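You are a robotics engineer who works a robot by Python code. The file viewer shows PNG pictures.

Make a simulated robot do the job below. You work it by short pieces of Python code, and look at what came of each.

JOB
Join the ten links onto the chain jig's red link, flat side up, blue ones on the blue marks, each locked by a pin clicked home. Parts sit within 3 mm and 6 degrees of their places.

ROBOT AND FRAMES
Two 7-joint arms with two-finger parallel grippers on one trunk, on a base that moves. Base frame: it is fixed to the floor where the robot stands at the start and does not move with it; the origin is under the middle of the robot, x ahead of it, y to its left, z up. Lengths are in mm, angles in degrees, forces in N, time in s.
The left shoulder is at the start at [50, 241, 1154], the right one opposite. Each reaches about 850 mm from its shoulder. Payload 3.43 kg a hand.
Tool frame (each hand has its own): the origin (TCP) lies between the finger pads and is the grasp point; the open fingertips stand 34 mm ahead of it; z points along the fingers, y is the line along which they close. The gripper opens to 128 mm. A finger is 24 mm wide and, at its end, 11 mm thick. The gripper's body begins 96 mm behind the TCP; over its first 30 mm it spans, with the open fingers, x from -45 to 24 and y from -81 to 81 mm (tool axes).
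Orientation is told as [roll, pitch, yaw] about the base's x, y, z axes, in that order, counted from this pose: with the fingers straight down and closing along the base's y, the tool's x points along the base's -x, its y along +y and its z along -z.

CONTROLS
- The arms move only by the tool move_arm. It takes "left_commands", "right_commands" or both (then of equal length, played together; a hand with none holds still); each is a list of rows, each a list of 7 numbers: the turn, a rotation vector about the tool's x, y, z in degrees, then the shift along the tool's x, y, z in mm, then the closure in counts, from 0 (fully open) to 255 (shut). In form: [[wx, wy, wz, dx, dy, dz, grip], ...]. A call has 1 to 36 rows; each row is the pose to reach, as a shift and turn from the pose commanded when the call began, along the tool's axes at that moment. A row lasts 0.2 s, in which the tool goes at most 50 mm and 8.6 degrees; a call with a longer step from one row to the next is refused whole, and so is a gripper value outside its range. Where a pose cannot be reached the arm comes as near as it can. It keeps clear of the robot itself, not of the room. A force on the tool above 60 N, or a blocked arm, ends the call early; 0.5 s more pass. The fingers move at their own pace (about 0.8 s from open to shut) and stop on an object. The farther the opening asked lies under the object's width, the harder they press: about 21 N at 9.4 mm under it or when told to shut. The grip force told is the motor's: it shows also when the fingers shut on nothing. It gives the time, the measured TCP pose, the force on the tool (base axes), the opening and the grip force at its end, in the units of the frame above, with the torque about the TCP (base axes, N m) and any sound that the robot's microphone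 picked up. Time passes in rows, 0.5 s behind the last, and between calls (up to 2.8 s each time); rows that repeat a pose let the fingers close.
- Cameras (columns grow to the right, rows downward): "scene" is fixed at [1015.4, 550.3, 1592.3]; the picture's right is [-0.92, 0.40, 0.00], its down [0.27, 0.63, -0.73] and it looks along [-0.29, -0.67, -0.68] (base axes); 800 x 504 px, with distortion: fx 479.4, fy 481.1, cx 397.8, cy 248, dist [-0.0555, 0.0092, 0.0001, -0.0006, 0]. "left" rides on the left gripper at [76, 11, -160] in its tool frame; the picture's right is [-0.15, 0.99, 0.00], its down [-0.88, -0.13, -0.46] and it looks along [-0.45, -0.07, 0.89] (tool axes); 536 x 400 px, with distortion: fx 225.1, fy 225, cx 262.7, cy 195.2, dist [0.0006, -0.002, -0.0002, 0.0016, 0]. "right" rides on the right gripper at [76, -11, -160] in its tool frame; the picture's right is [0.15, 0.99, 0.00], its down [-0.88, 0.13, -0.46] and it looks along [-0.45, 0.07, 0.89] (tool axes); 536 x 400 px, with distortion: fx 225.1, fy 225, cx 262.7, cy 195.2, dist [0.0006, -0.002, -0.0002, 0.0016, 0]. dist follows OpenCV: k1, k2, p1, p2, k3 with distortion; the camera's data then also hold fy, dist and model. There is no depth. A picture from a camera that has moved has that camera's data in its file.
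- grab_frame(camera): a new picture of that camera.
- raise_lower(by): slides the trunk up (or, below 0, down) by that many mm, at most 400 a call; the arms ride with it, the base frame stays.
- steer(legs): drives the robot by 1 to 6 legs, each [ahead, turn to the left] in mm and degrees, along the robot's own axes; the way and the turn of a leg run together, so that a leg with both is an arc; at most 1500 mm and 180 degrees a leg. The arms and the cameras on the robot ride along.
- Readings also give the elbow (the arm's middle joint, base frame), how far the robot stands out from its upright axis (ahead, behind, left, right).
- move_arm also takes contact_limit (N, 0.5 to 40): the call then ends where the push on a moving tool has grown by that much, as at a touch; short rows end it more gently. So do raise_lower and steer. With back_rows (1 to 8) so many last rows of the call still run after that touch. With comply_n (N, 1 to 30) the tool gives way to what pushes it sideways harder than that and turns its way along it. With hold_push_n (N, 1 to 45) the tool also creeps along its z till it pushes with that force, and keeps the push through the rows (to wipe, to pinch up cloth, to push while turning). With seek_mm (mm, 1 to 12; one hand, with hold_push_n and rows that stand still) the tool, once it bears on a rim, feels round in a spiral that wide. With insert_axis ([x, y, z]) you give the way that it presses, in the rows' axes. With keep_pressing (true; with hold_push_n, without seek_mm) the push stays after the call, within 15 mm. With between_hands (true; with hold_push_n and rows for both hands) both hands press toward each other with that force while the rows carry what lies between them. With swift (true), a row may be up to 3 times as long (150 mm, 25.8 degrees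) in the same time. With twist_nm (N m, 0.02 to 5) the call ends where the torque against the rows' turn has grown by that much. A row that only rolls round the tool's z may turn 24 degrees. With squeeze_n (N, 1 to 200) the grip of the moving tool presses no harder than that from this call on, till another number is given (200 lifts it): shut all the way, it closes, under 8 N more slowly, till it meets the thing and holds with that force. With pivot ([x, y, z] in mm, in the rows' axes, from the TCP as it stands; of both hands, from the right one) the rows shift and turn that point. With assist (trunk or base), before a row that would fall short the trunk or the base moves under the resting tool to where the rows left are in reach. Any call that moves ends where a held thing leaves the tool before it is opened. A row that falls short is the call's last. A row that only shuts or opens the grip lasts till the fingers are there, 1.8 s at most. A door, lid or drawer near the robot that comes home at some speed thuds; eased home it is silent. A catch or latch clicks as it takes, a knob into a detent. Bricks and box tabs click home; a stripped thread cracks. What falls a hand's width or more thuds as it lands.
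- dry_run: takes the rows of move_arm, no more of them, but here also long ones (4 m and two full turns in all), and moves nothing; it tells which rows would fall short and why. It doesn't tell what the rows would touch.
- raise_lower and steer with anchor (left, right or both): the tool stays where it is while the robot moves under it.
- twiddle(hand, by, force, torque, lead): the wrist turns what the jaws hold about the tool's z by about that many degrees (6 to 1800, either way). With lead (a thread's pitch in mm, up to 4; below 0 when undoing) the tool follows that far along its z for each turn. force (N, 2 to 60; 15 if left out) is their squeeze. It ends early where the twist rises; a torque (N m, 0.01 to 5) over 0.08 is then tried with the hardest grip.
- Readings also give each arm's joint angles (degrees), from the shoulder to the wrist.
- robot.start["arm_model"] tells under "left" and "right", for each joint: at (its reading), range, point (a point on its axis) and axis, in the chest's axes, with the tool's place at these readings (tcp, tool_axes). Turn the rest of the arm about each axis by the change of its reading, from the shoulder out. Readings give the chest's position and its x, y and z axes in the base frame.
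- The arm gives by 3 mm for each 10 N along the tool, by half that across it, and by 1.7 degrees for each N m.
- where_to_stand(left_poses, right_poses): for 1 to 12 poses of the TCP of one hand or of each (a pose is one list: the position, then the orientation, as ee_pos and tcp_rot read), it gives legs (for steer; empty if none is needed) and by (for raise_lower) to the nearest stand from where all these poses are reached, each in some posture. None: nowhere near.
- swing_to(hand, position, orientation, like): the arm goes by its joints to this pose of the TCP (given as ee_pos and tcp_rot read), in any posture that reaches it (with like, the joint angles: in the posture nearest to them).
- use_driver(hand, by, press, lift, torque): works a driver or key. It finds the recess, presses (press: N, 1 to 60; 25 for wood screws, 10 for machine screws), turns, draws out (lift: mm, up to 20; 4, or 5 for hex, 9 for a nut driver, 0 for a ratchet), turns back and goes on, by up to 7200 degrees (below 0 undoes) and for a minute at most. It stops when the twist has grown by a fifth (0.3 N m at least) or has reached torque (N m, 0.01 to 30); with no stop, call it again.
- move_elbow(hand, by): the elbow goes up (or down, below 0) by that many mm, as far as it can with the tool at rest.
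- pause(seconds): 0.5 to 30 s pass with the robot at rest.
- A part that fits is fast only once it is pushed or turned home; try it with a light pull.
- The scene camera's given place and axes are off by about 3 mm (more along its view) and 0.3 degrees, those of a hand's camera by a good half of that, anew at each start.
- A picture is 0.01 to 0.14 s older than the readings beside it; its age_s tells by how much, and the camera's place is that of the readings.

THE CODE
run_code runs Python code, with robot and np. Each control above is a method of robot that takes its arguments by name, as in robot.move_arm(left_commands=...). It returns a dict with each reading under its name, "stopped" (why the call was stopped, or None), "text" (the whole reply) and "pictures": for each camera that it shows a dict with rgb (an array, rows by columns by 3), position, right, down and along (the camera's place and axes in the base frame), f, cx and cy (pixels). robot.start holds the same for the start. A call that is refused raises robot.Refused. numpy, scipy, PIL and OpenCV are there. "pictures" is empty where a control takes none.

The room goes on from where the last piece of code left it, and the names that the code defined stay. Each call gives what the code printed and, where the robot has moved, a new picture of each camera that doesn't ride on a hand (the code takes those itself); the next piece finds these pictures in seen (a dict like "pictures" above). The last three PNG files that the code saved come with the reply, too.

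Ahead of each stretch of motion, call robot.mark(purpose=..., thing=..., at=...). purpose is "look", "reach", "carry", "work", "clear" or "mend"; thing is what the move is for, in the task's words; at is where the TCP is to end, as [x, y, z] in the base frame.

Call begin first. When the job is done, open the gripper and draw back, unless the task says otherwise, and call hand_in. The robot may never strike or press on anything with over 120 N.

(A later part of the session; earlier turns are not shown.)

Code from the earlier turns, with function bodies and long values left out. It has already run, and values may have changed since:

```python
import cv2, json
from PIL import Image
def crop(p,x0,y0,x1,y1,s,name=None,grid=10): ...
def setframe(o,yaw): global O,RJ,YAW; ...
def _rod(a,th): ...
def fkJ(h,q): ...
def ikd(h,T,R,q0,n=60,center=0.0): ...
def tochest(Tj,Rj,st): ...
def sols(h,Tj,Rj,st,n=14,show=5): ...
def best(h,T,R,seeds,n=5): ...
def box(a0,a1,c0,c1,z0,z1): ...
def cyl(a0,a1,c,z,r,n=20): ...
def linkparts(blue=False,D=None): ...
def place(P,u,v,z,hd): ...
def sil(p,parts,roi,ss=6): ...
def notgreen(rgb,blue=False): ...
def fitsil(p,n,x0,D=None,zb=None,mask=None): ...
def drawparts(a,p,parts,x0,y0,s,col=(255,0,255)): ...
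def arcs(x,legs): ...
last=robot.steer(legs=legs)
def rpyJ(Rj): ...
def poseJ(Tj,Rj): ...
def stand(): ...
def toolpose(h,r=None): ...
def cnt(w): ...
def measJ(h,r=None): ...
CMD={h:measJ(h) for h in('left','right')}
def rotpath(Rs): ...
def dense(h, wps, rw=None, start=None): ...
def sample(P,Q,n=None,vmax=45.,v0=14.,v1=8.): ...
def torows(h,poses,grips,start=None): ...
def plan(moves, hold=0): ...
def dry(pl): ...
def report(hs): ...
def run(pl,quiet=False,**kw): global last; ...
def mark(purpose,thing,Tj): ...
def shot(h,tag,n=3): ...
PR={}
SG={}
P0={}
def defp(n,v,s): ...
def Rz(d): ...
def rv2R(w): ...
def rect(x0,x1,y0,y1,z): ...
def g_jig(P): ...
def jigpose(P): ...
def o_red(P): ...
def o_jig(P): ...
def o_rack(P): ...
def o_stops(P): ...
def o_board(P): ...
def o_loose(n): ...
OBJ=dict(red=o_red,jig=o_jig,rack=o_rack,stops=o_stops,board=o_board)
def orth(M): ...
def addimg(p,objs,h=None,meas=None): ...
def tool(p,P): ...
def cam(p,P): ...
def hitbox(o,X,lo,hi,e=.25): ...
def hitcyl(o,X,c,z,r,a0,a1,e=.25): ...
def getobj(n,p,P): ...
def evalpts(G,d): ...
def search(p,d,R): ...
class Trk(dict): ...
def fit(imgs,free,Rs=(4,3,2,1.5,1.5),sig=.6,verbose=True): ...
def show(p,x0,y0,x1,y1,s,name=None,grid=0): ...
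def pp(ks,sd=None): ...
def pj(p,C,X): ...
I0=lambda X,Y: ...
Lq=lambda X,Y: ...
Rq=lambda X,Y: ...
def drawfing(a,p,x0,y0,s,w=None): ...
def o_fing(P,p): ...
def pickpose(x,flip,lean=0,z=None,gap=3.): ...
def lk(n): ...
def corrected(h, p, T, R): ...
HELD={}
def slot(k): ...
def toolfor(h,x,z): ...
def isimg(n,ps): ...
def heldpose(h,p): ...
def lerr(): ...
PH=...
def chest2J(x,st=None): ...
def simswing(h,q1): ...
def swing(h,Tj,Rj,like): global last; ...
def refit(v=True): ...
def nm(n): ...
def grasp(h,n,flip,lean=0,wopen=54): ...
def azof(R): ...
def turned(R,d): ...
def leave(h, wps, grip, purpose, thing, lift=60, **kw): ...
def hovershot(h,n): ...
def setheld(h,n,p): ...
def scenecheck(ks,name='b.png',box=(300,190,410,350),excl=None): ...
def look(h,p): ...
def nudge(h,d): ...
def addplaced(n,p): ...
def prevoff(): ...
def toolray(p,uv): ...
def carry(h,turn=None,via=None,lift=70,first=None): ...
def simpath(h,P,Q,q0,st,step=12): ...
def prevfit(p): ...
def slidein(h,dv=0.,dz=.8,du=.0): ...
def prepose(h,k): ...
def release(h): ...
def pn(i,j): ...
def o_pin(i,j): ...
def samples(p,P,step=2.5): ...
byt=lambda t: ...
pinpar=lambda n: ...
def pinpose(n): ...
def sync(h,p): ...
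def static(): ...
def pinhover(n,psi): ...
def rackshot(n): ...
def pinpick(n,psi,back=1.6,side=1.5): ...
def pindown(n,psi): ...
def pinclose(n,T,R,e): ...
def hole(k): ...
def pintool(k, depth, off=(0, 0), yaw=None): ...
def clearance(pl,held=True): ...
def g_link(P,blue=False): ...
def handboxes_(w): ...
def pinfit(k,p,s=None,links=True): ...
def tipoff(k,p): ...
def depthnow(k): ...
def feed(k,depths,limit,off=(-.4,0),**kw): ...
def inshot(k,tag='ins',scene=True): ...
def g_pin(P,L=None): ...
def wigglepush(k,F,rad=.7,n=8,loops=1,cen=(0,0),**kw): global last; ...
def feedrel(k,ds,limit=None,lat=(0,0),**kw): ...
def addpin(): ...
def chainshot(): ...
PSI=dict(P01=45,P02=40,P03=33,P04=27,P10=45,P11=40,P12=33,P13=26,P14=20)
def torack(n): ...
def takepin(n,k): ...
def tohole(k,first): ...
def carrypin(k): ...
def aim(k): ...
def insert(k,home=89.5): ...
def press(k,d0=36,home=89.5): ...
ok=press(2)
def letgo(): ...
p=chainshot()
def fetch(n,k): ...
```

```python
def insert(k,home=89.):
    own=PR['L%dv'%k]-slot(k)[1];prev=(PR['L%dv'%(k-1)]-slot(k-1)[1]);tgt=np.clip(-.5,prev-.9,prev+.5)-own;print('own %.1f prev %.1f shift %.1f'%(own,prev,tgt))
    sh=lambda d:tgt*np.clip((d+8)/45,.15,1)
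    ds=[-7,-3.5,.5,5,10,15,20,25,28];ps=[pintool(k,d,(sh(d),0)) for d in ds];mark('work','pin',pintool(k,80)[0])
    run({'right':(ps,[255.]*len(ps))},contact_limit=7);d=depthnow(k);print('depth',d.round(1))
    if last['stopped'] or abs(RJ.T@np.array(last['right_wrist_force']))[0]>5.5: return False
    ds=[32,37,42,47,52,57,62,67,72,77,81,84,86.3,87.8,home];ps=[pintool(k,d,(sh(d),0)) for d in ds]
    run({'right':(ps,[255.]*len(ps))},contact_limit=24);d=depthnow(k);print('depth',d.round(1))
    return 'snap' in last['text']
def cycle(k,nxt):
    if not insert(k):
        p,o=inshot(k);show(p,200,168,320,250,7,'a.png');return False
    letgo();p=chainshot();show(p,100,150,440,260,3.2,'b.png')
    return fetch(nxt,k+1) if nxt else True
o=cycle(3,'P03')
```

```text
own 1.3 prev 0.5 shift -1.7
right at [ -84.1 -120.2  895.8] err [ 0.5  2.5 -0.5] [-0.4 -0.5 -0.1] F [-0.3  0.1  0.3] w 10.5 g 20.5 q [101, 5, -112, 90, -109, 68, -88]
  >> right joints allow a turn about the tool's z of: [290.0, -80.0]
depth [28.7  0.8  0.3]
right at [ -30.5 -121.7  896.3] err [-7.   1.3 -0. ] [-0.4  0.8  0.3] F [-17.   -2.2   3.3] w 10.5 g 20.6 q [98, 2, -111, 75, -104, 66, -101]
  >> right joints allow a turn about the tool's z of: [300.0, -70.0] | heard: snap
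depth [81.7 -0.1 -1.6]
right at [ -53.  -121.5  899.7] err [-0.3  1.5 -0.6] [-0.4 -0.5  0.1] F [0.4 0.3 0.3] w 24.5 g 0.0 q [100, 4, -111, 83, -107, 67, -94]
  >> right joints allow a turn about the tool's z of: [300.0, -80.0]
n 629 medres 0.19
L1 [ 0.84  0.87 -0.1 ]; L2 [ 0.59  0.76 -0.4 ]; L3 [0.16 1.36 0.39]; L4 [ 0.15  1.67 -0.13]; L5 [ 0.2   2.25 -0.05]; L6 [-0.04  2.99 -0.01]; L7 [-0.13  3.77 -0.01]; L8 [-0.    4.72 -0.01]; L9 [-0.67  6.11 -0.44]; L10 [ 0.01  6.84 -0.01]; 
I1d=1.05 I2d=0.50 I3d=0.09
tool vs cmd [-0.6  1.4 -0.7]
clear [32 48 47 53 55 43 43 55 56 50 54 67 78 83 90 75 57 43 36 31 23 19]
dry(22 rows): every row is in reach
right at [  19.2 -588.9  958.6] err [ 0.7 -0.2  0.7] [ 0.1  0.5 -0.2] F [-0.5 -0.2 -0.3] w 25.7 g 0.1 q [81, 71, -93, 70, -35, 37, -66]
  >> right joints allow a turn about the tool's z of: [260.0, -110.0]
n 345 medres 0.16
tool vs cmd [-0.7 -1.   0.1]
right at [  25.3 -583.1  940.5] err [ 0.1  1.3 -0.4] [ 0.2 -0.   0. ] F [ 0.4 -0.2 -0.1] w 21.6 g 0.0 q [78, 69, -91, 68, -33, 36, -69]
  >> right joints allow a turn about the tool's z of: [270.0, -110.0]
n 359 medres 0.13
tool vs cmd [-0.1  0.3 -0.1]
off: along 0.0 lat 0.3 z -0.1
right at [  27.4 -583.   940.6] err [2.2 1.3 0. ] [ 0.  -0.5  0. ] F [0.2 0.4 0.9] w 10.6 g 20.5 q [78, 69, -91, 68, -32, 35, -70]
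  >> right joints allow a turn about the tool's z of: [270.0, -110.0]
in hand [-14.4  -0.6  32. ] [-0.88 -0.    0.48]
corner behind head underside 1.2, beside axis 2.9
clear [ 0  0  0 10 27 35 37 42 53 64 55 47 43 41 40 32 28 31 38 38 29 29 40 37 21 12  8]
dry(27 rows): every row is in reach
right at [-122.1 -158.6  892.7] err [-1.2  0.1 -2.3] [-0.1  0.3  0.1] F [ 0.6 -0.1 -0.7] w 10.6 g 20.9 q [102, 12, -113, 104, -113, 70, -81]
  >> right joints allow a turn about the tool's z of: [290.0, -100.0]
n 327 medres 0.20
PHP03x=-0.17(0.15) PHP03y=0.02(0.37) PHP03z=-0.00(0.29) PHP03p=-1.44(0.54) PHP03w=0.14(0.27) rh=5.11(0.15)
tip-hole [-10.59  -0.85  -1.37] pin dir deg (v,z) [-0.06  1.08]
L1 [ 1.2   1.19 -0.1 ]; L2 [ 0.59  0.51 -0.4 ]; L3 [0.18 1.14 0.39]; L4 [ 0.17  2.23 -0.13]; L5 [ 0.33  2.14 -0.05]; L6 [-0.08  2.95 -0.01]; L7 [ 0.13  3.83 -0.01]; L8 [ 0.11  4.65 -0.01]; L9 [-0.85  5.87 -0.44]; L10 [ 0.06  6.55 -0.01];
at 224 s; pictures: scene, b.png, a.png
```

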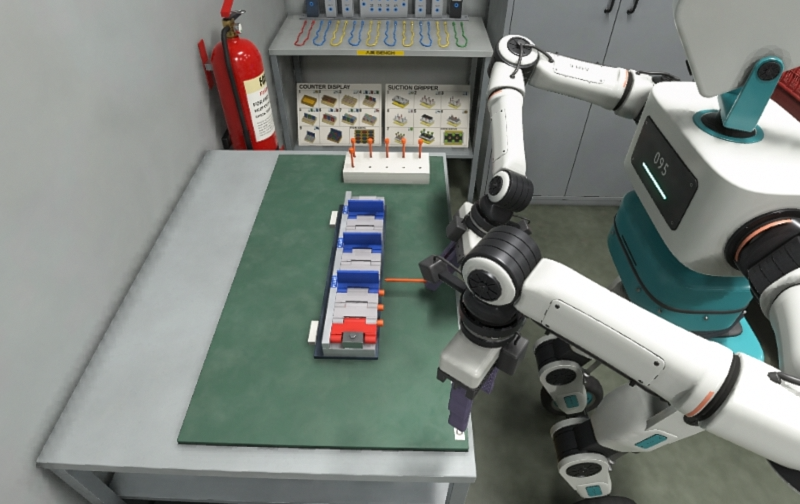

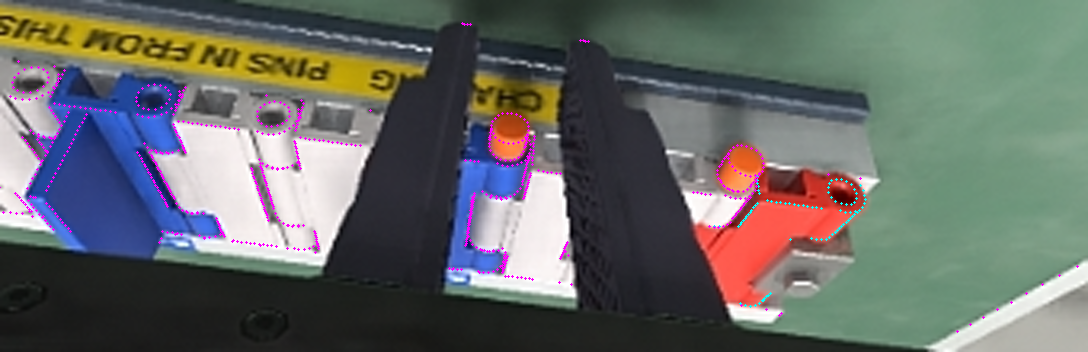

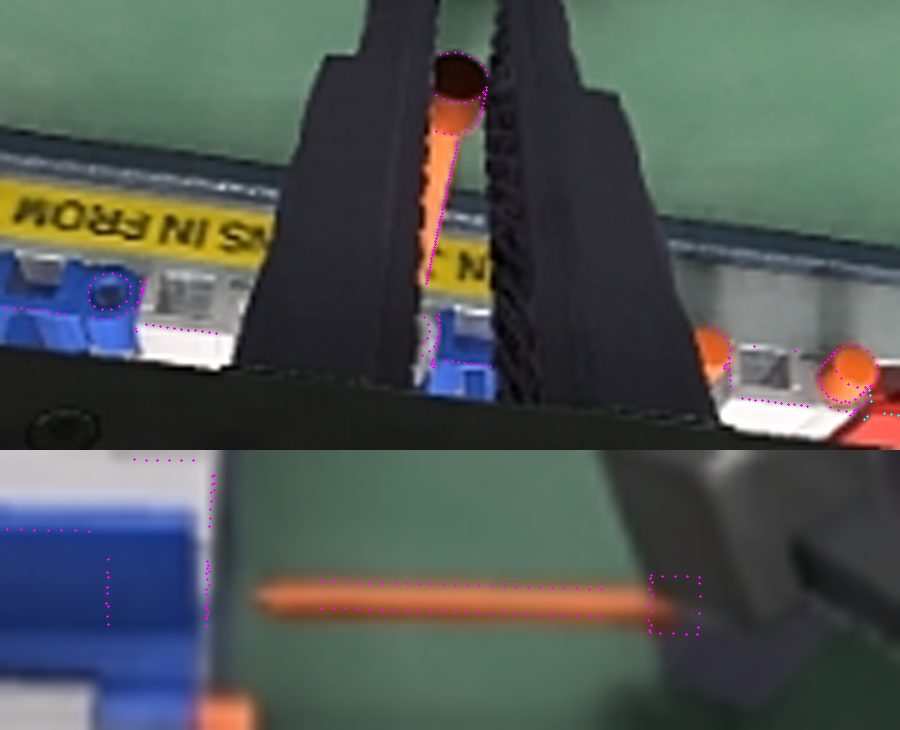

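```python
_pinfit=pinfit
def pinfit(k,p,s=None,links=True):
    if s is not None: s['excl']=lambda uv:(uv[:,0]>415)&(uv[:,1]>250)&(uv[:,1]<292)
    return _pinfit(k,p,s,links)
def insert(k,home=89.,absv=-1.4):
    own=PR['L%dv'%k]-slot(k)[1];prev=(PR['L%dv'%(k-1)]-slot(k-1)[1]);tgt=np.clip(absv,prev-2.2,prev+.5)-own;print('own %.1f prev %.1f shift %.1f'%(own,prev,tgt))
    sh=lambda d:np.interp(d,[-8,5,25,60],[-.5,-.6,-1.2,tgt])
    ds=[-7,-3.5,.5,5,10,15,20,25,28];ps=[pintool(k,d,(sh(d),0)) for d in ds];mark('work','pin',pintool(k,80)[0])
    run({'right':(ps,[255.]*len(ps))},contact_limit=7);d=depthnow(k);print('depth',d.round(1))
    if last['stopped'] or abs(RJ.T@np.array(last['right_wrist_force']))[0]>5.5: return False
    ds=[32,37,42,47,52,57,62,67,72,77,81,84,86.3,87.8,home];ps=[pintool(k,d,(sh(d),0)) for d in ds]
    run({'right':(ps,[255.]*len(ps))},contact_limit=24);d=depthnow(k);print('depth',d.round(1))
    return 'snap' in last['text']
o=cycle(4,'P04')
```

```text
own 2.2 prev 1.1 shift -3.3
right at [ -82.5 -158.8  897.9] err [0.9 0.6 2.2] [-0.2 -0.2 -0.1] F [ 0.4 -0.9  1.4] w 10.6 g 20.9 q [101, 12, -112, 95, -109, 68, -90]
  >> right joints allow a turn about the tool's z of: [300.0, -80.0]
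depth [29.  -1.   2.5]
right at [ -29.9 -157.9  896.5] err [-7.5  3.5  0.8] [-0.1  0.9  0.2] F [-16.    0.5   1.7] w 10.7 g 20.6 q [99, 9, -111, 81, -105, 65, -102]
  >> right joints allow a turn about the tool's z of: [310.0, -70.0] | heard: snap
depth [81.2  0.5 -0.9]
right at [ -49.9 -160.5  902.6] err [1.7 0.8 2.9] [-0.1 -0.6 -0. ] F [ 0.2  0.8 -0.4] w 24.5 g 0.1 q [100, 11, -111, 88, -108, 66, -96]
  >> right joints allow a turn about the tool's z of: [300.0, -70.0]
n 758 medres 0.18
L1 [ 0.75  0.95 -0.1 ]; L2 [ 0.54  1.14 -0.4 ]; L3 [0.06 1.41 0.39]; L4 [ 0.21  1.71 -0.13]; L5 [ 0.39  2.23 -0.05]; L6 [-0.17  2.84 -0.01]; L7 [-0.05  3.63 -0.01]; L8 [ 0.07  4.45 -0.01]; L9 [-0.52  5.44 -0.44]; L10 [-0.16  6.3  -0.01]; 
I1d=0.98 I2d=-0.06 I3d=0.09 I4d=0.79
tool vs cmd [0.4 0.8 2.1]
clear [29 45 55 50 42 38 44 52 43 41 44 52 61 72 78 85 78 59 44 36 31 23 19]
dry(23 rows): every row is in reach
right at [  62.4 -586.   958.1] err [0.3 0.2 0.2] [-0.1  0.2 -0.4] F [-0.1 -0.3  0.8] w 25.7 g 0.0 q [82, 65, -93, 64, -41, 32, -57]
  >> right joints allow a turn about the tool's z of: [260.0, -120.0]
n 237 medres 0.14
tool vs cmd [-0.4 -1.5 -0.1]
right at [  70.5 -580.9  940.6] err [ 1.3  1.6 -0.3] [-0.1  0.2 -0.2] F [-0.5 -0.4  0.1] w 21.5 g 0.0 q [80, 62, -92, 62, -39, 31, -60]
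  >> right joints allow a turn about the tool's z of: [270.0, -120.0]
n 235 medres 0.12
tool vs cmd [ 0.3  0.4 -1. ]
off: along 0.4 lat 0.2 z -1.0
right at [  68.7 -580.   941.1] err [-0.6  2.5  0.7] [-0.1  0.1 -0.2] F [-0.8 -0.8  0.4] w 10.7 g 21.0 q [80, 62, -92, 62, -40, 31, -60]
  >> right joints allow a turn about the tool's z of: [270.0, -120.0]
in hand [-13.7  -0.5  34.2] [-0.88  0.02  0.48]
corner behind head underside 1.6, beside axis 0.7
clear [ 0  0  0 10 27 35 37 42 53 57 49 40 35 34 34 34 24 20 25 36 37 31 30 36 21 12  8]
dry(27 rows): every row is in reach
right at [-120.6 -196.7  898.4] err [ 0.7 -0.3  1.4] [0.2 0.  0.3] F [-0.5 -0.6  0. ] w 10.7 g 20.7 q [103, 20, -113, 110, -115, 69, -82]
  >> right joints allow a turn about the tool's z of: [300.0, -100.0]
n 412 medres 0.21
PHP04x=-0.04(0.15) PHP04y=-0.15(0.47) PHP04z=-0.34(0.33) PHP04p=-1.40(0.55) PHP04w=-0.43(0.25) rh=5.17(0.17)
tip-hole [-10.04   0.85   2.77] pin dir deg (v,z) [0.85 1.31]
L1 [ 0.97  0.91 -0.1 ]; L2 [ 0.99  1.26 -0.4 ]; L3 [0.19 1.34 0.39]; L4 [ 0.3   1.33 -0.13]; L5 [ 0.39  2.93 -0.05]; L6 [-0.43  2.32 -0.01]; L7 [-0.    3.33 -0.01]; L8 [ 0.33  4.12 -0.01]; L9 [-0.48  5.14 -0.44]; L10 [-0.03  6.03 -0.01];
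at 244 s; pictures: scene, b.png, a.png
```

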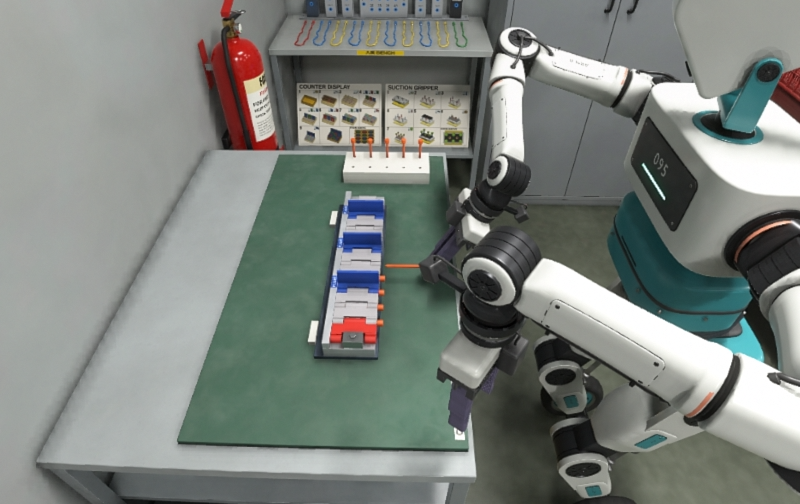

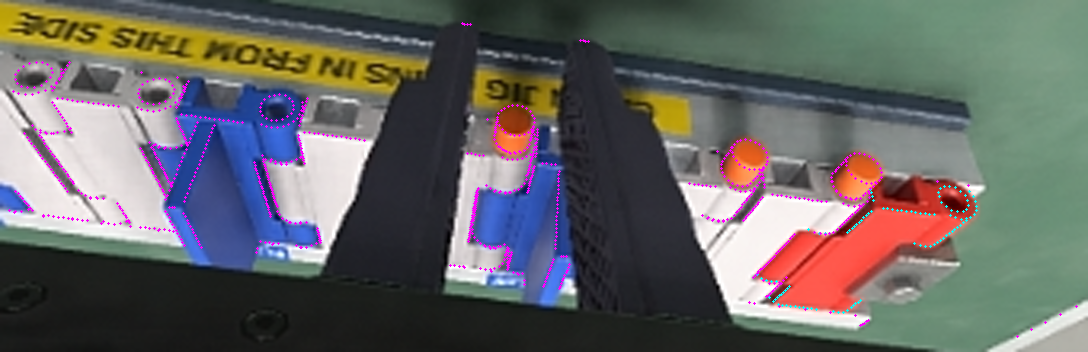

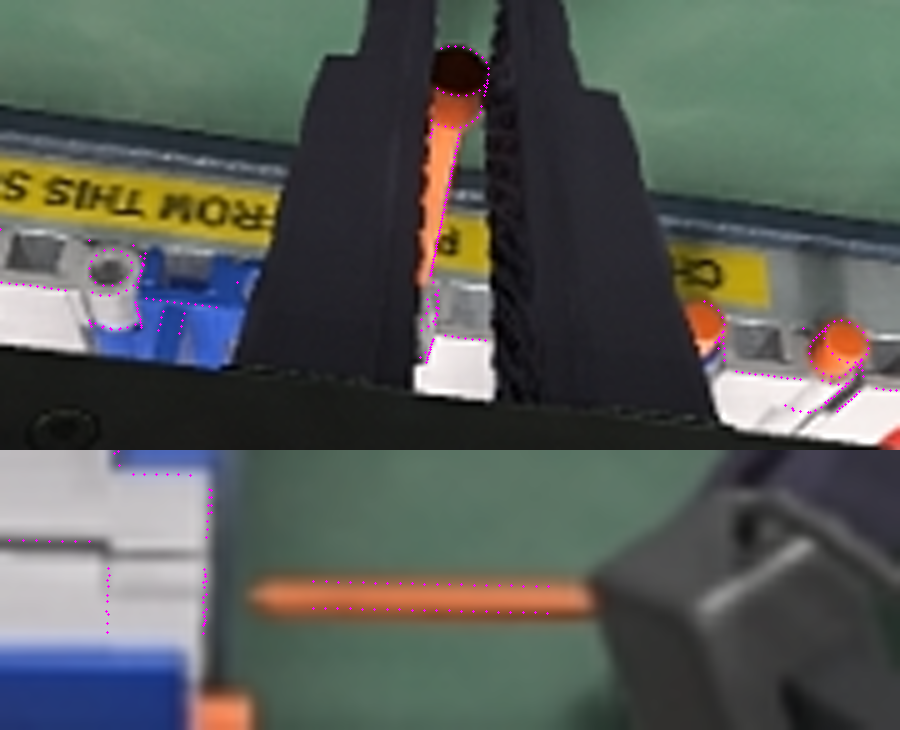

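```python
PR['L5v']=slot(5)[1]+2.3
o=cycle(5,'P10')
```

```text
own 2.3 prev 1.3 shift -3.2
right at [ -82.9 -196.2  898.3] err [0.7 1.2 0.9] [-0.2  0.   0.1] F [-1.3  0.4  0.6] w 10.7 g 20.8 q [103, 18, -113, 100, -110, 66, -91]
  >> right joints allow a turn about the tool's z of: [300.0, -80.0]
depth [28.7 -0.   0.9]
right at [ -29.4 -197.   898. ] err [-6.8  2.2  0.6] [-0.2  1.2  0.2] F [-14.8   2.2   2.6] w 10.7 g 20.4 q [100, 16, -112, 86, -105, 64, -103]
  >> right joints allow a turn about the tool's z of: [310.0, -70.0] | heard: snap
depth [81.7 -0.7 -1.6]
right at [ -49.7 -199.7  901.1] err [ 1.5 -0.5 -0.3] [-0.1 -0.4 -0.3] F [-0.5 -0.2  0.6] w 23.6 g 0.0 q [102, 18, -112, 93, -109, 65, -96]
  >> right joints allow a turn about the tool's z of: [310.0, -80.0]
n 789 medres 0.20
L1 [ 0.68  0.91 -0.1 ]; L2 [ 0.74  1.13 -0.4 ]; L3 [0.6  2.02 0.39]; L4 [ 0.39  1.61 -0.13]; L5 [ 0.33  1.23 -0.05]; L6 [-0.34  2.18 -0.01]; L7 [-0.03  2.91 -0.01]; L8 [ 0.28  3.81 -0.01]; L9 [-0.29  4.93 -0.44]; L10 [ 0.27  5.77 -0.01]; 
I1d=0.91 I2d=-0.00 I3d=0.15 I4d=0.79 I5d=1.12
tool vs cmd [ 0.6 -0.5 -1.2]
clear [ 30  50  54  52  59  76  65  65  72  89 101  99  93  90  75  58  44  36  31  23  19]
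dry(21 rows): every row is in reach
right at [-113.9 -642.8  961.1] err [0.1 1.1 3.2] [-0.2  0.4 -0.2] F [-0.6  0.4 -0.3] w 25.8 g 0.1 q [86, 88, -100, 74, -24, 57, -86]
  >> right joints allow a turn about the tool's z of: [260.0, -80.0]
n 494 medres 0.12
tool vs cmd [-0.2  0.2  2.9]
right at [-107.6 -637.4  941.7] err [0.8 0.8 0.8] [-0.1  0.3  0.2] F [0.8 0.8 0.4] w 21.8 g 0.0 q [84, 86, -102, 73, -21, 56, -90]
  >> right joints allow a turn about the tool's z of: [260.0, -80.0]
n 526 medres 0.12
tool vs cmd [0.3 0.3 0.2]
off: along 0.4 lat -0.0 z 0.2
right at [-107.2 -638.5  939.9] err [ 1.2 -0.4 -0.8] [-0.1 -0.4  0.2] F [ 0.9  0.7 -0.2] w 10.4 g 21.3 q [84, 86, -102, 73, -20, 55, -91]
  >> right joints allow a turn about the tool's z of: [260.0, -80.0]
in hand [-13.3  -0.5  33.4] [-0.87 -0.01  0.5 ]
corner behind head underside 0.8, beside axis 1.2
clear [ 0  0  0 10 28 35 36 39 42 45 50 59 73 67 60 56 52 43 41 44 42 34 22 13  8]
dry(25 rows): every row is in reach
right at [-122.7 -233.5  897.7] err [-1.1  1.1  1.6] [ 0.1  0.5 -0.1] F [-0.1 -0.7  0.2] w 10.4 g 20.6 q [101, 28, -112, 114, -119, 71, -85]
  >> right joints allow a turn about the tool's z of: [300.0, -100.0]
n 422 medres 0.23
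PHP10x=-0.11(0.17) PHP10y=-0.26(0.48) PHP10z=-0.25(0.33) PHP10p=-1.45(0.56) PHP10w=0.50(0.29) rh=5.20(0.18)
tip-hole [-11.01   0.08   2.4 ] pin dir deg (v,z) [-0.5   0.93]
L1 [ 0.79  1.31 -0.1 ]; L2 [ 0.81  1.61 -0.4 ]; L3 [0.79 2.33 0.39]; L4 [ 0.39  1.61 -0.13]; L5 [ 0.45  1.   -0.05]; L6 [-0.25  1.61 -0.01]; L7 [ 0.08  2.7  -0.01]; L8 [ 0.21  3.12 -0.01]; L9 [-0.26  4.11 -0.44]; L10 [ 0.21  4.76 -0.01];
at 263 s; pictures: scene, b.png, a.png
```

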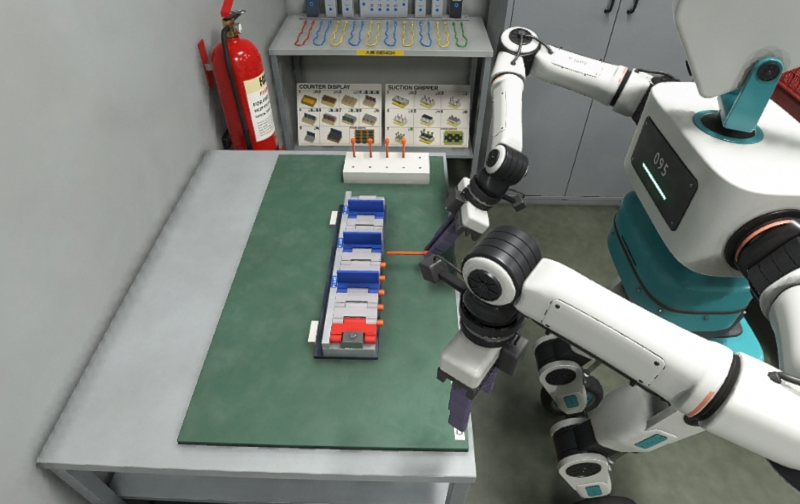

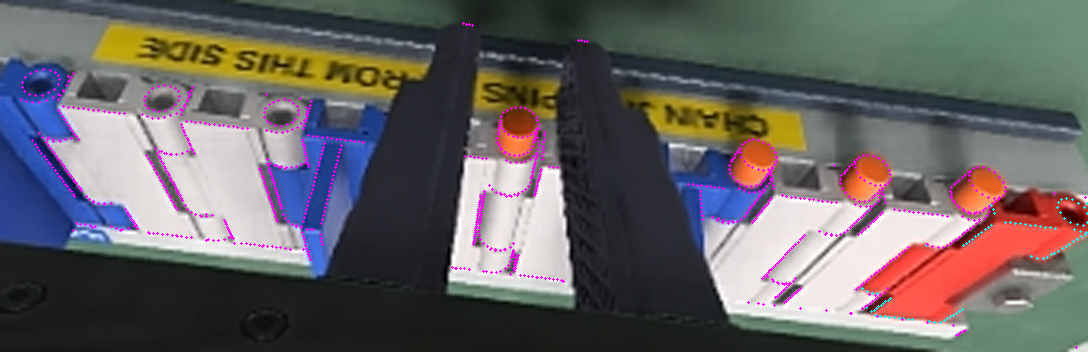

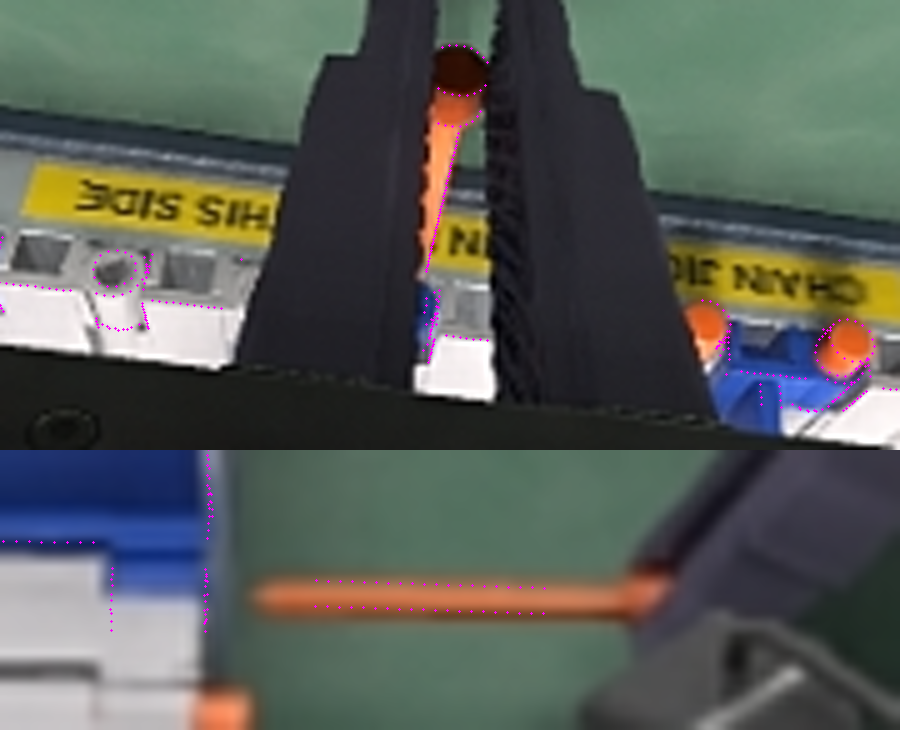

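```python
o=cycle(6,'P11')
```

```text
own 1.6 prev 1.0 shift -2.8
right at [ -81.6 -236.2  895.7] err [ 2.1  0.4 -0.8] [-0.  -0.7  0. ] F [-0.5  1.1  0.1] w 10.4 g 20.7 q [100, 27, -112, 106, -116, 67, -93]
  >> right joints allow a turn about the tool's z of: [310.0, -90.0]
depth [30.3 -0.9  0.4]
right at [ -30.4 -236.7  897.5] err [-7.7  1.3  1. ] [0.2 0.7 0.4] F [-16.9   2.4   3.2] w 10.4 g 21.5 q [98, 24, -110, 92, -110, 64, -105]
  >> right joints allow a turn about the tool's z of: [310.0, -70.0] | heard: snap
depth [81.  -0.5 -0.4]
right at [ -51.8 -237.4  900.8] err [0.4 0.6 0.3] [-0.3 -0.3 -0. ] F [-0.1 -0.4 -0.2] w 24.5 g 0.0 q [100, 25, -110, 98, -114, 66, -99]
  >> right joints allow a turn about the tool's z of: [310.0, -80.0]
n 778 medres 0.19
L1 [ 0.79  1.42 -0.1 ]; L2 [ 0.95  1.65 -0.4 ]; L3 [0.87 2.03 0.39]; L4 [ 0.54  1.54 -0.13]; L5 [ 0.49  1.48 -0.05]; L6 [ 0.27  0.78 -0.01]; L7 [ 0.34  2.11 -0.01]; L8 [ 0.21  2.63 -0.01]; L9 [-0.29  3.51 -0.44]; L10 [ 0.58  4.28 -0.01]; 
I1d=1.02 I2d=0.40 I3d=0.65 I4d=-0.63 I5d=1.12 I6d=0.62
tool vs cmd [ 0.5  0.6 -0.9]
clear [ 30  46  49  54  65  60  54  57  66  81  92 100  93  91  87  70  54  42  36  30  22  19]
dry(22 rows): every row is in reach
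right at [ -70.7 -644.7  959.1] err [ 0.8 -1.8  1.2] [ 0.   0.1 -0. ] F [ 0.2 -0.6  0.1] w 25.6 g 0.0 q [81, 83, -95, 70, -24, 52, -83]
  >> right joints allow a turn about the tool's z of: [260.0, -90.0]
n 444 medres 0.14
tool vs cmd [ 0.6 -1.9  0.7]
right at [ -65.2 -635.7  940. ] err [ 0.2  2.2 -0.9] [ 0.   0.1 -0. ] F [-0.  -0.2  0.3] w 21.6 g 0.0 q [78, 81, -95, 70, -22, 49, -86]
  >> right joints allow a turn about the tool's z of: [270.0, -90.0]
n 464 medres 0.13
tool vs cmd [-1.2  0.6 -1.1]
off: along -0.6 lat 1.2 z -1.1
right at [ -64.6 -636.8  941.6] err [1.  0.9 1.2] [-0.1  0.1  0. ] F [-0.1  0.5 -0.4] w 10.9 g 20.6 q [78, 81, -95, 70, -22, 49, -86]
  >> right joints allow a turn about the tool's z of: [270.0, -90.0]
in hand [-14.1  -0.3  33.5] [-0.86  0.02  0.51]
corner behind head underside 1.6, beside axis 1.5
clear [ 0  0  0 10 27 35 36 38 41 44 46 51 59 68 58 51 48 45 42 34 35 40 38 22 12  8]
dry(26 rows): every row is in reach
right at [-120.4 -271.2  894. ] err [ 1.6  1.6 -1.4] [ 0.  -0.4  0.1] F [-0.5  0.4 -0.3] w 10.9 g 21.2 q [98, 36, -110, 118, -124, 72, -88]
  >> right joints allow a turn about the tool's z of: [310.0, -100.0]
n 457 medres 0.22
PHP11x=-0.10(0.14) PHP11y=-0.18(0.42) PHP11z=-0.58(0.30) PHP11p=-2.20(0.54) PHP11w=-0.46(0.24) rh=5.23(0.19)
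tip-hole [-7.73  2.72  3.06] pin dir deg (v,z) [0.63 2.57]
L1 [ 0.76  1.63 -0.1 ]; L2 [ 1.    1.71 -0.4 ]; L3 [1.03 2.08 0.39]; L4 [ 0.76  1.56 -0.13]; L5 [ 0.52  1.02 -0.05]; L6 [ 0.14  0.14 -0.01]; L7 [ 0.33  1.81 -0.01]; L8 [ 0.32  2.   -0.01]; L9 [-0.49  2.71 -0.44]; L10 [ 0.51  3.46 -0.01];
at 283 s; pictures: scene, b.png, a.png
```

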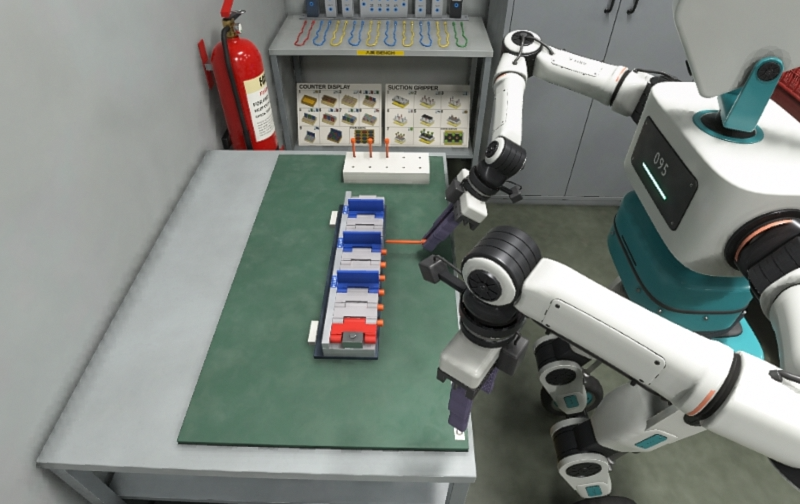

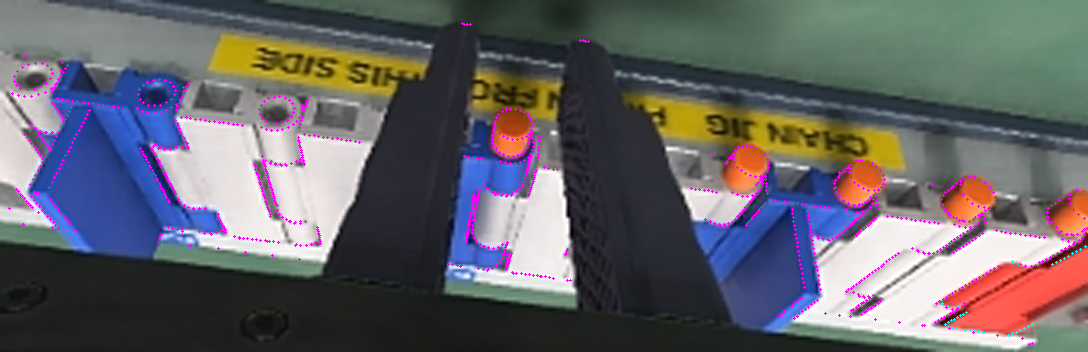

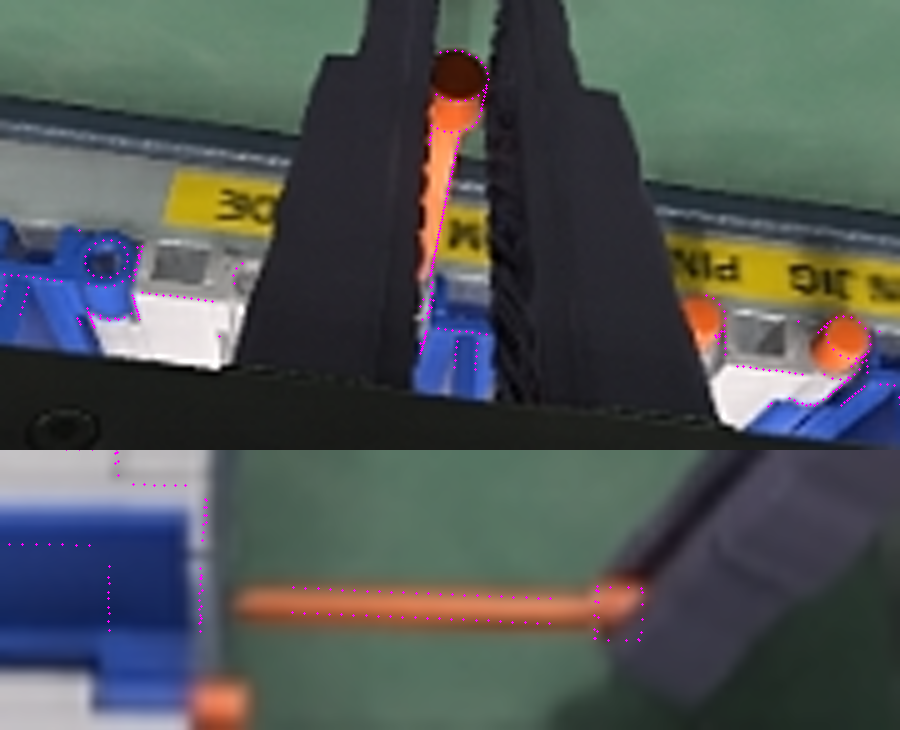

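```python
def tiprow(p):
    f=p['rgb'][205:232,246:262].astype(float);m=np.clip((f[...,0]-f[...,2]-50)/80,0,1)*((f[...,1]>70)&(f[...,1]>f[...,2]+20));r=m.max(1);i=0
    while i<len(r) and r[i]>.25: i+=1
    return 205+r[:i+1].sum()-.5
names=['P00','P01','P02','P03','P04','P10','P11'];tiles=[]
for k,n in enumerate(names,1):
    q=byt('preins%d'%k);Q=dict(PR)
    for c in 'xyzpw': Q['PH'+n+c]=0
    G,(R,t)=OBJ['Pheld'+n](Q,q);uv=pj(q,cam(q,Q),t+R[:,1]*77);print(k,'row %.1f model %.1f diff %.1f'%(tiprow(q),uv[1],tiprow(q)-uv[1]),'fit pitch %.1f'%PR['PH'+n+'p'])
    a=crop(q,244,208,264,236,9,None,0);cv2.circle(a,tuple(((uv-[244,208]+.5)*9).astype(int).tolist()),3,(0,255,255),-1);tiles.append(a)
Image.fromarray(np.hstack(tiles)).save('a.png')
```

```text
1 row 218.8 model 221.9 diff -3.1 fit pitch -0.9
2 row 213.9 model 221.9 diff -7.9 fit pitch -0.8
3 row 219.6 model 221.8 diff -2.2 fit pitch -1.3
4 row 222.9 model 222.9 diff 0.0 fit pitch -1.4
5 row 219.1 model 221.2 diff -2.1 fit pitch -1.4
6 row 218.0 model 220.4 diff -2.4 fit pitch -1.4
7 row 216.3 model 220.1 diff -3.8 fit pitch -2.2
at 283 s; pictures: a.png
```

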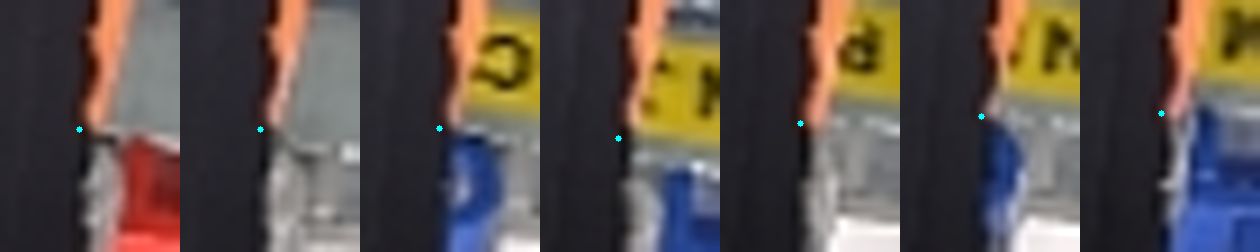

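```python
PR['PHP11p']=-.9;PR['PHP11z']=-.2;PR['L7v']=slot(7)[1]+1.4;PR['L6v']=slot(6)[1]+.6;tipoff(7,PH['right'])
_pc=pinclose
def pinclose(n,T,R,e):
    ok=_pc(n,T,R,e);SG['PH'+n+'p']=.4;PR['PH'+n+'p']=P0['PH'+n+'p']=-.4;SG['PH'+n+'z']=.3;return ok
def cycle(k,nxt,absv=-1.):
    if not insert(k,absv=absv):
        p,o=inshot(k);show(p,200,168,320,250,7,'a.png');return False
    letgo();p=chainshot();show(p,100,150,440,260,3.2,'b.png')
    return fetch(nxt,k+1) if nxt else True
o=cycle(7,'P12')
```

```text
tip-hole [-7.66  3.13  0.87] pin dir deg (v,z) [0.63 1.28]
own 1.4 prev 0.6 shift -2.4
STOP stopped in row 6 (right hand): the force on the tool changed by as much as was asked; the commanded pose now lies on the row's line, as far along as the tool got
right at [-109.9 -274.1  895.6] err [0. 0. 0.] [0. 0. 0.] F [-0.1 -0.1 -0.5] w 10.8 g 21.8 q [98, 36, -109, 115, -121, 71, -92]
  >> right joints allow a turn about the tool's z of: [310.0, -100.0] | stopped in row 6 (right hand): the force on the tool changed by as much as was asked; the commanded pose now lies on the row's line, as far along as the tool got
depth [ 2.3 -1.1 -1.2]
n 433 medres 0.24
PHP11x=-0.10(0.15) PHP11y=-0.31(0.44) PHP11z=-0.69(0.30) PHP11p=-2.87(0.55) PHP11w=0.02(0.27) rh=5.38(0.17)
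tip-hole [ 0.03 -2.05  1.71] pin dir deg (v,z) [-0.49  1.38]
at 284 s; pictures: scene, a.png
```

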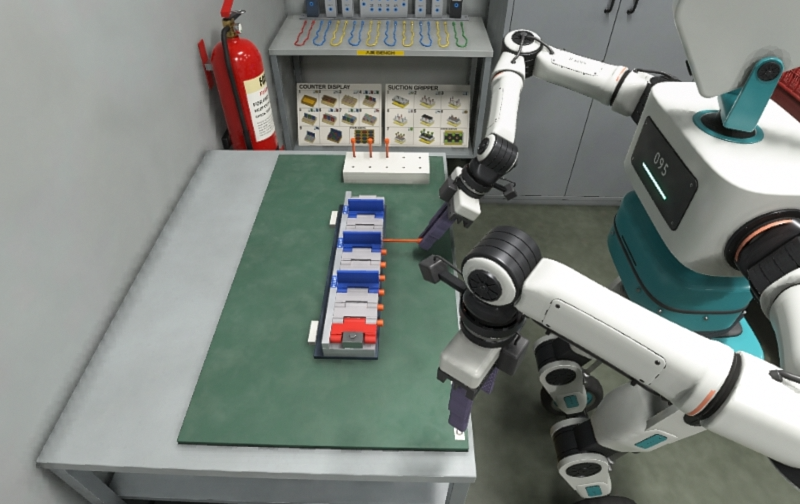

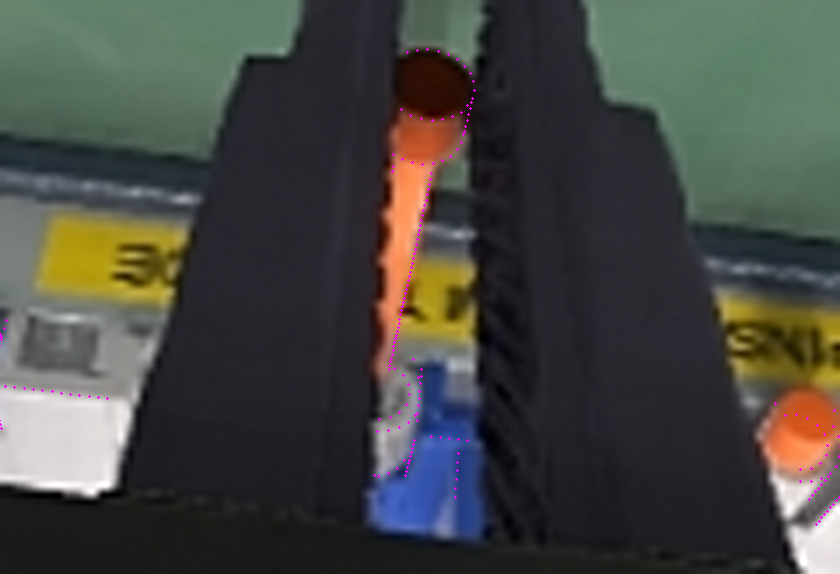

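```python
p=PH['right'];n='P11'
def handaim(k,p,name='a.png'):
    n=HELD['right'][0];SG['PH'+n+'p']=.05;P0['PH'+n+'p']=PR['PH'+n+'p']=PITCH0[0];SG['PH'+n+'z']=.3;SG['PH'+n+'w']=.3
    o=pinfit(k,p,None);lerr();G,(R,t)=OBJ['Pheld'+n](PR,p);C=cam(p,PR)
    a=crop(p,232,196,280,248,14,None,0);b=show(p,150,165,390,255,3.4)
    for X,col in((t+R[:,1]*77,(0,255,255)),(hole(k),(255,0,255))): cv2.circle(a,tuple(((pj(p,C,X)-[232,196]+.5)*14).astype(int).tolist()),4,col,-1)
    for r_ in(4.9,7.7):
        th=np.linspace(0,6.283,40);X=hole(k)+r_*np.stack([0*th,np.cos(th),np.sin(th)],1)
        for q in (pj(p,C,X)-[232,196]+.5)*14: cv2.circle(a,(int(q[0]),int(q[1])),1,(255,0,255),-1)
    out=np.zeros((728,672+816,3),np.uint8);out[:,:672]=a;out[:b.shape[0],672:672+b.shape[1]]=b;Image.fromarray(out).save(name);return o
PITCH0=[0.]
o=handaim(7,p)
```

```text
n 399 medres 0.24
PHP11x=0.05(0.14) PHP11y=-0.01(0.41) PHP11z=-0.00(0.26) PHP11p=-0.00(0.05) PHP11w=-0.11(0.22) rh=5.34(0.17)
tip-hole [ 0.32 -1.78 -3.01] pin dir deg (v,z) [-0.37 -1.48]
L1 [ 1.05  1.44 -0.1 ]; L2 [ 1.19  1.65 -0.4 ]; L3 [1.19 1.72 0.39]; L4 [ 0.93  1.22 -0.13]; L5 [ 0.2   1.51 -0.05]; L6 [-0.01 -0.65 -0.01]; L7 [ 0.41  1.2  -0.01]; L8 [ 0.57  1.42 -0.01]; L9 [-0.67  1.92 -0.44]; L10 [ 0.54  2.72 -0.01];
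at 284 s; pictures: a.png
```

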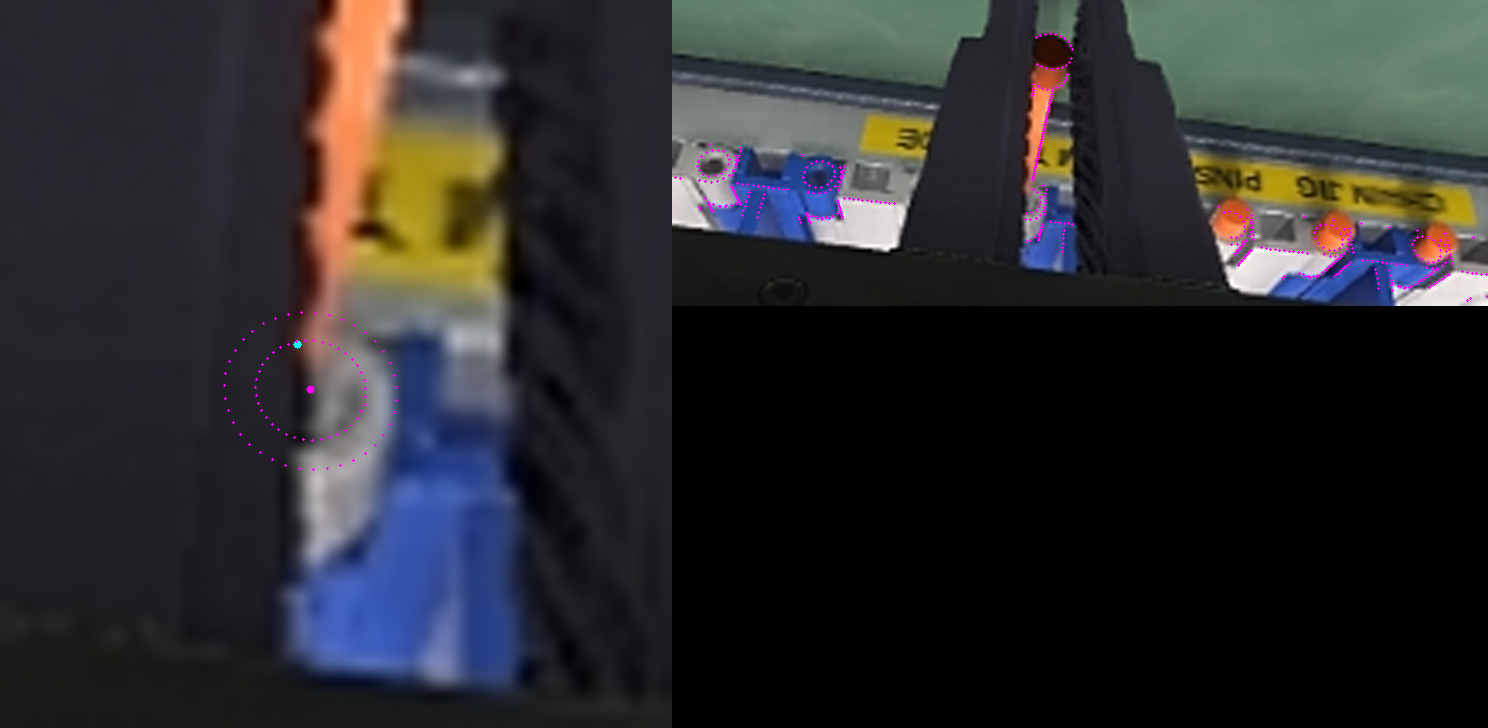

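```python
PR['PHP11p']=-.3;PR['L6v']=slot(6)[1]+.5;PITCH0[0]=-.3
sync('right',p)
def insert(k,home=89.,absv=-1.,pre=None,zo=.3,purpose='work'):
    own=PR['L%dv'%k]-slot(k)[1];prev=(PR['L%dv'%(k-1)]-slot(k-1)[1]);tgt=np.clip(absv,prev-2.2,prev+.5)-own;print('own %.1f prev %.1f shift %.1f'%(own,prev,tgt))
    sh=lambda d:np.interp(d,[-8,5,25,60],[0,-.1,-.8,tgt]);zz=lambda d:np.interp(d,[10,40],[zo,0])
    ds=[-7,-4,-1,2,6,10,15,20,25,28] if pre is None else [-4,-2,1,4.5,9,14,19,24,28];ps=(pre or [])+[pintool(k,d,(sh(d),zz(d))) for d in ds];mark(purpose,'pin',pintool(k,80)[0])
    run({'right':(ps,[255.]*len(ps))},contact_limit=7);d=depthnow(k);print('depth',d.round(1))
    if last['stopped'] or abs(RJ.T@np.array(last['right_wrist_force']))[0]>5.5: return False
    ds=[32,37,42,47,52,57,62,67,72,77,81,84,86.3,87.8,home];ps=[pintool(k,d,(sh(d),zz(d))) for d in ds];mark('work','pin',pintool(k,80)[0])
    run({'right':(ps,[255.]*len(ps))},contact_limit=24);d=depthnow(k);print('depth',d.round(1))
    return 'snap' in last['text']
def aim(k):
    n=HELD['right'][0];p=shot('right','preins%d'%k);addimg(p,[o for o in static() if o[0]!='P' and o not in('rack','stops')]+['Pheld'+n]);PH['right']=p
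    o=handaim(k,p);sync('right',p);return o
Tc,Rc=CMD['right']
ok=insert(7,pre=[(Tc+[-4,0,0],Rc)],purpose='mend');print(ok)
if ok:
    letgo();p=chainshot();show(p,100,150,440,260,3.2,'b.png');o=fetch('P12',8)
else:
    p=shot('right','x');addimg(p,[o for o in static() if o[0]!='P' and o not in('rack','stops')]+['PheldP11']);PH['right']=p;handaim(7,p)
```

```text
own 1.2 prev 0.5 shift -2.2
right at [ -84.4 -273.8  896.5] err [0.4 0.8 0.9] [-0.1 -0.3 -0. ] F [-0.2  0.2 -1.2] w 10.8 g 21.3 q [97, 35, -109, 110, -121, 68, -95]
  >> right joints allow a turn about the tool's z of: [310.0, -90.0]
depth [28.5 -0.1  1.5]
right at [ -31.2 -274.3  895.8] err [-7.4  1.5  0.3] [-0.   0.5  0.1] F [-16.8   0.    0.8] w 10.8 g 20.5 q [96, 31, -108, 97, -116, 64, -105]
  >> right joints allow a turn about the tool's z of: [320.0, -70.0] | heard: snap
depth [81.4 -0.4 -0.7]
True
right at [ -52.2 -275.8  902.1] err [0.9 0.1 2.6] [ 0.1 -0.5  0.1] F [-0.3 -0.   0.5] w 24.5 g 0.2 q [97, 33, -108, 103, -119, 66, -100]
  >> right joints allow a turn about the tool's z of: [310.0, -80.0]
n 860 medres 0.19
L1 [ 0.71  1.31 -0.1 ]; L2 [ 1.1   1.37 -0.4 ]; L3 [1.17 1.71 0.39]; L4 [ 0.77  0.97 -0.13]; L5 [ 0.29  0.9  -0.05]; L6 [ 0.42  0.75 -0.01]; L7 [ 0.89  0.24 -0.01]; L8 [ 0.77  0.83 -0.01]; L9 [-0.18  1.27 -0.44]; L10 [ 0.73  1.94 -0.01]; 
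I1d=1.22 I2d=0.83 I3d=0.71 I4d=0.24 I5d=1.59 I6d=0.62 I7d=-0.10
tool vs cmd [-0.2 -0.2  1.4]
clear [30 48 59 57 53 48 50 57 68 81 89 96 92 92 87 70 54 42 36 31 23 18]
dry(22 rows): every row is in reach
right at [ -27.9 -639.1  958. ] err [0.3 0.2 0.1] [0.2 0.1 0. ] F [-0.6 -0.2  0.1] w 26.1 g 0.0 q [78, 79, -90, 70, -29, 43, -74]
  >> right joints allow a turn about the tool's z of: [260.0, -100.0]
n 384 medres 0.13
tool vs cmd [-0.5 -0.3 -0.5]
right at [ -20.  -633.8  941.2] err [1.5 1.2 0.3] [-0.3  0.2 -0.3] F [0.5 0.7 0.3] w 21.6 g 0.0 q [76, 77, -90, 69, -28, 40, -76]
  >> right joints allow a turn about the tool's z of: [270.0, -100.0]
n 374 medres 0.16
tool vs cmd [ 1.   0.6 -0.1]
off: along 1.1 lat -0.0 z -0.1
right at [ -21.8 -633.9  941.7] err [-0.5  0.9  1.1] [-0.2  0.  -0.1] F [0.  0.2 0.2] w 10.6 g 20.9 q [76, 77, -90, 69, -28, 40, -76]
  >> right joints allow a turn about the tool's z of: [260.0, -100.0]
in hand [-13.8  -0.4  34.5] [-0.86 -0.01  0.5 ]
corner behind head underside 1.8, beside axis 0.5
clear [ 0  0  0 10 27 35 36 38 41 44 45 46 50 56 65 56 47 42 41 40 40 31 32 36 20 11  7]
dry(27 rows): every row is in reach
right at [-121.9 -312.8  896.5] err [-0.5 -0.5 -0.3] [ 0.3 -0.2  0.2] F [ 0.4  0.2 -0.4] w 10.6 g 21.0 q [94, 45, -106, 121, -125, 72, -96]
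  >> right joints allow a turn about the tool's z of: [310.0, -90.0]
n 426 medres 0.25
PHP12x=-0.15(0.14) PHP12y=-0.01(0.40) PHP12z=0.03(0.26) PHP12p=-0.30(0.05) PHP12w=0.03(0.21) rh=5.72(0.20)
tip-hole [-10.55  -0.62  -0.87] pin dir deg (v,z) [0.16 0.12]
L1 [ 0.76  1.05 -0.1 ]; L2 [ 1.19  1.11 -0.4 ]; L3 [1.07 1.45 0.39]; L4 [ 0.98  0.84 -0.13]; L5 [ 0.74  0.53 -0.05]; L6 [ 0.57  0.17 -0.01]; L7 [ 0.89  0.33 -0.01]; L8 [ 0.76  0.99 -0.01]; L9 [-0.36  0.98 -0.44]; L10 [ 0.75  2.06 -0.01];
at 304 s; pictures: scene, b.png, a.png
```

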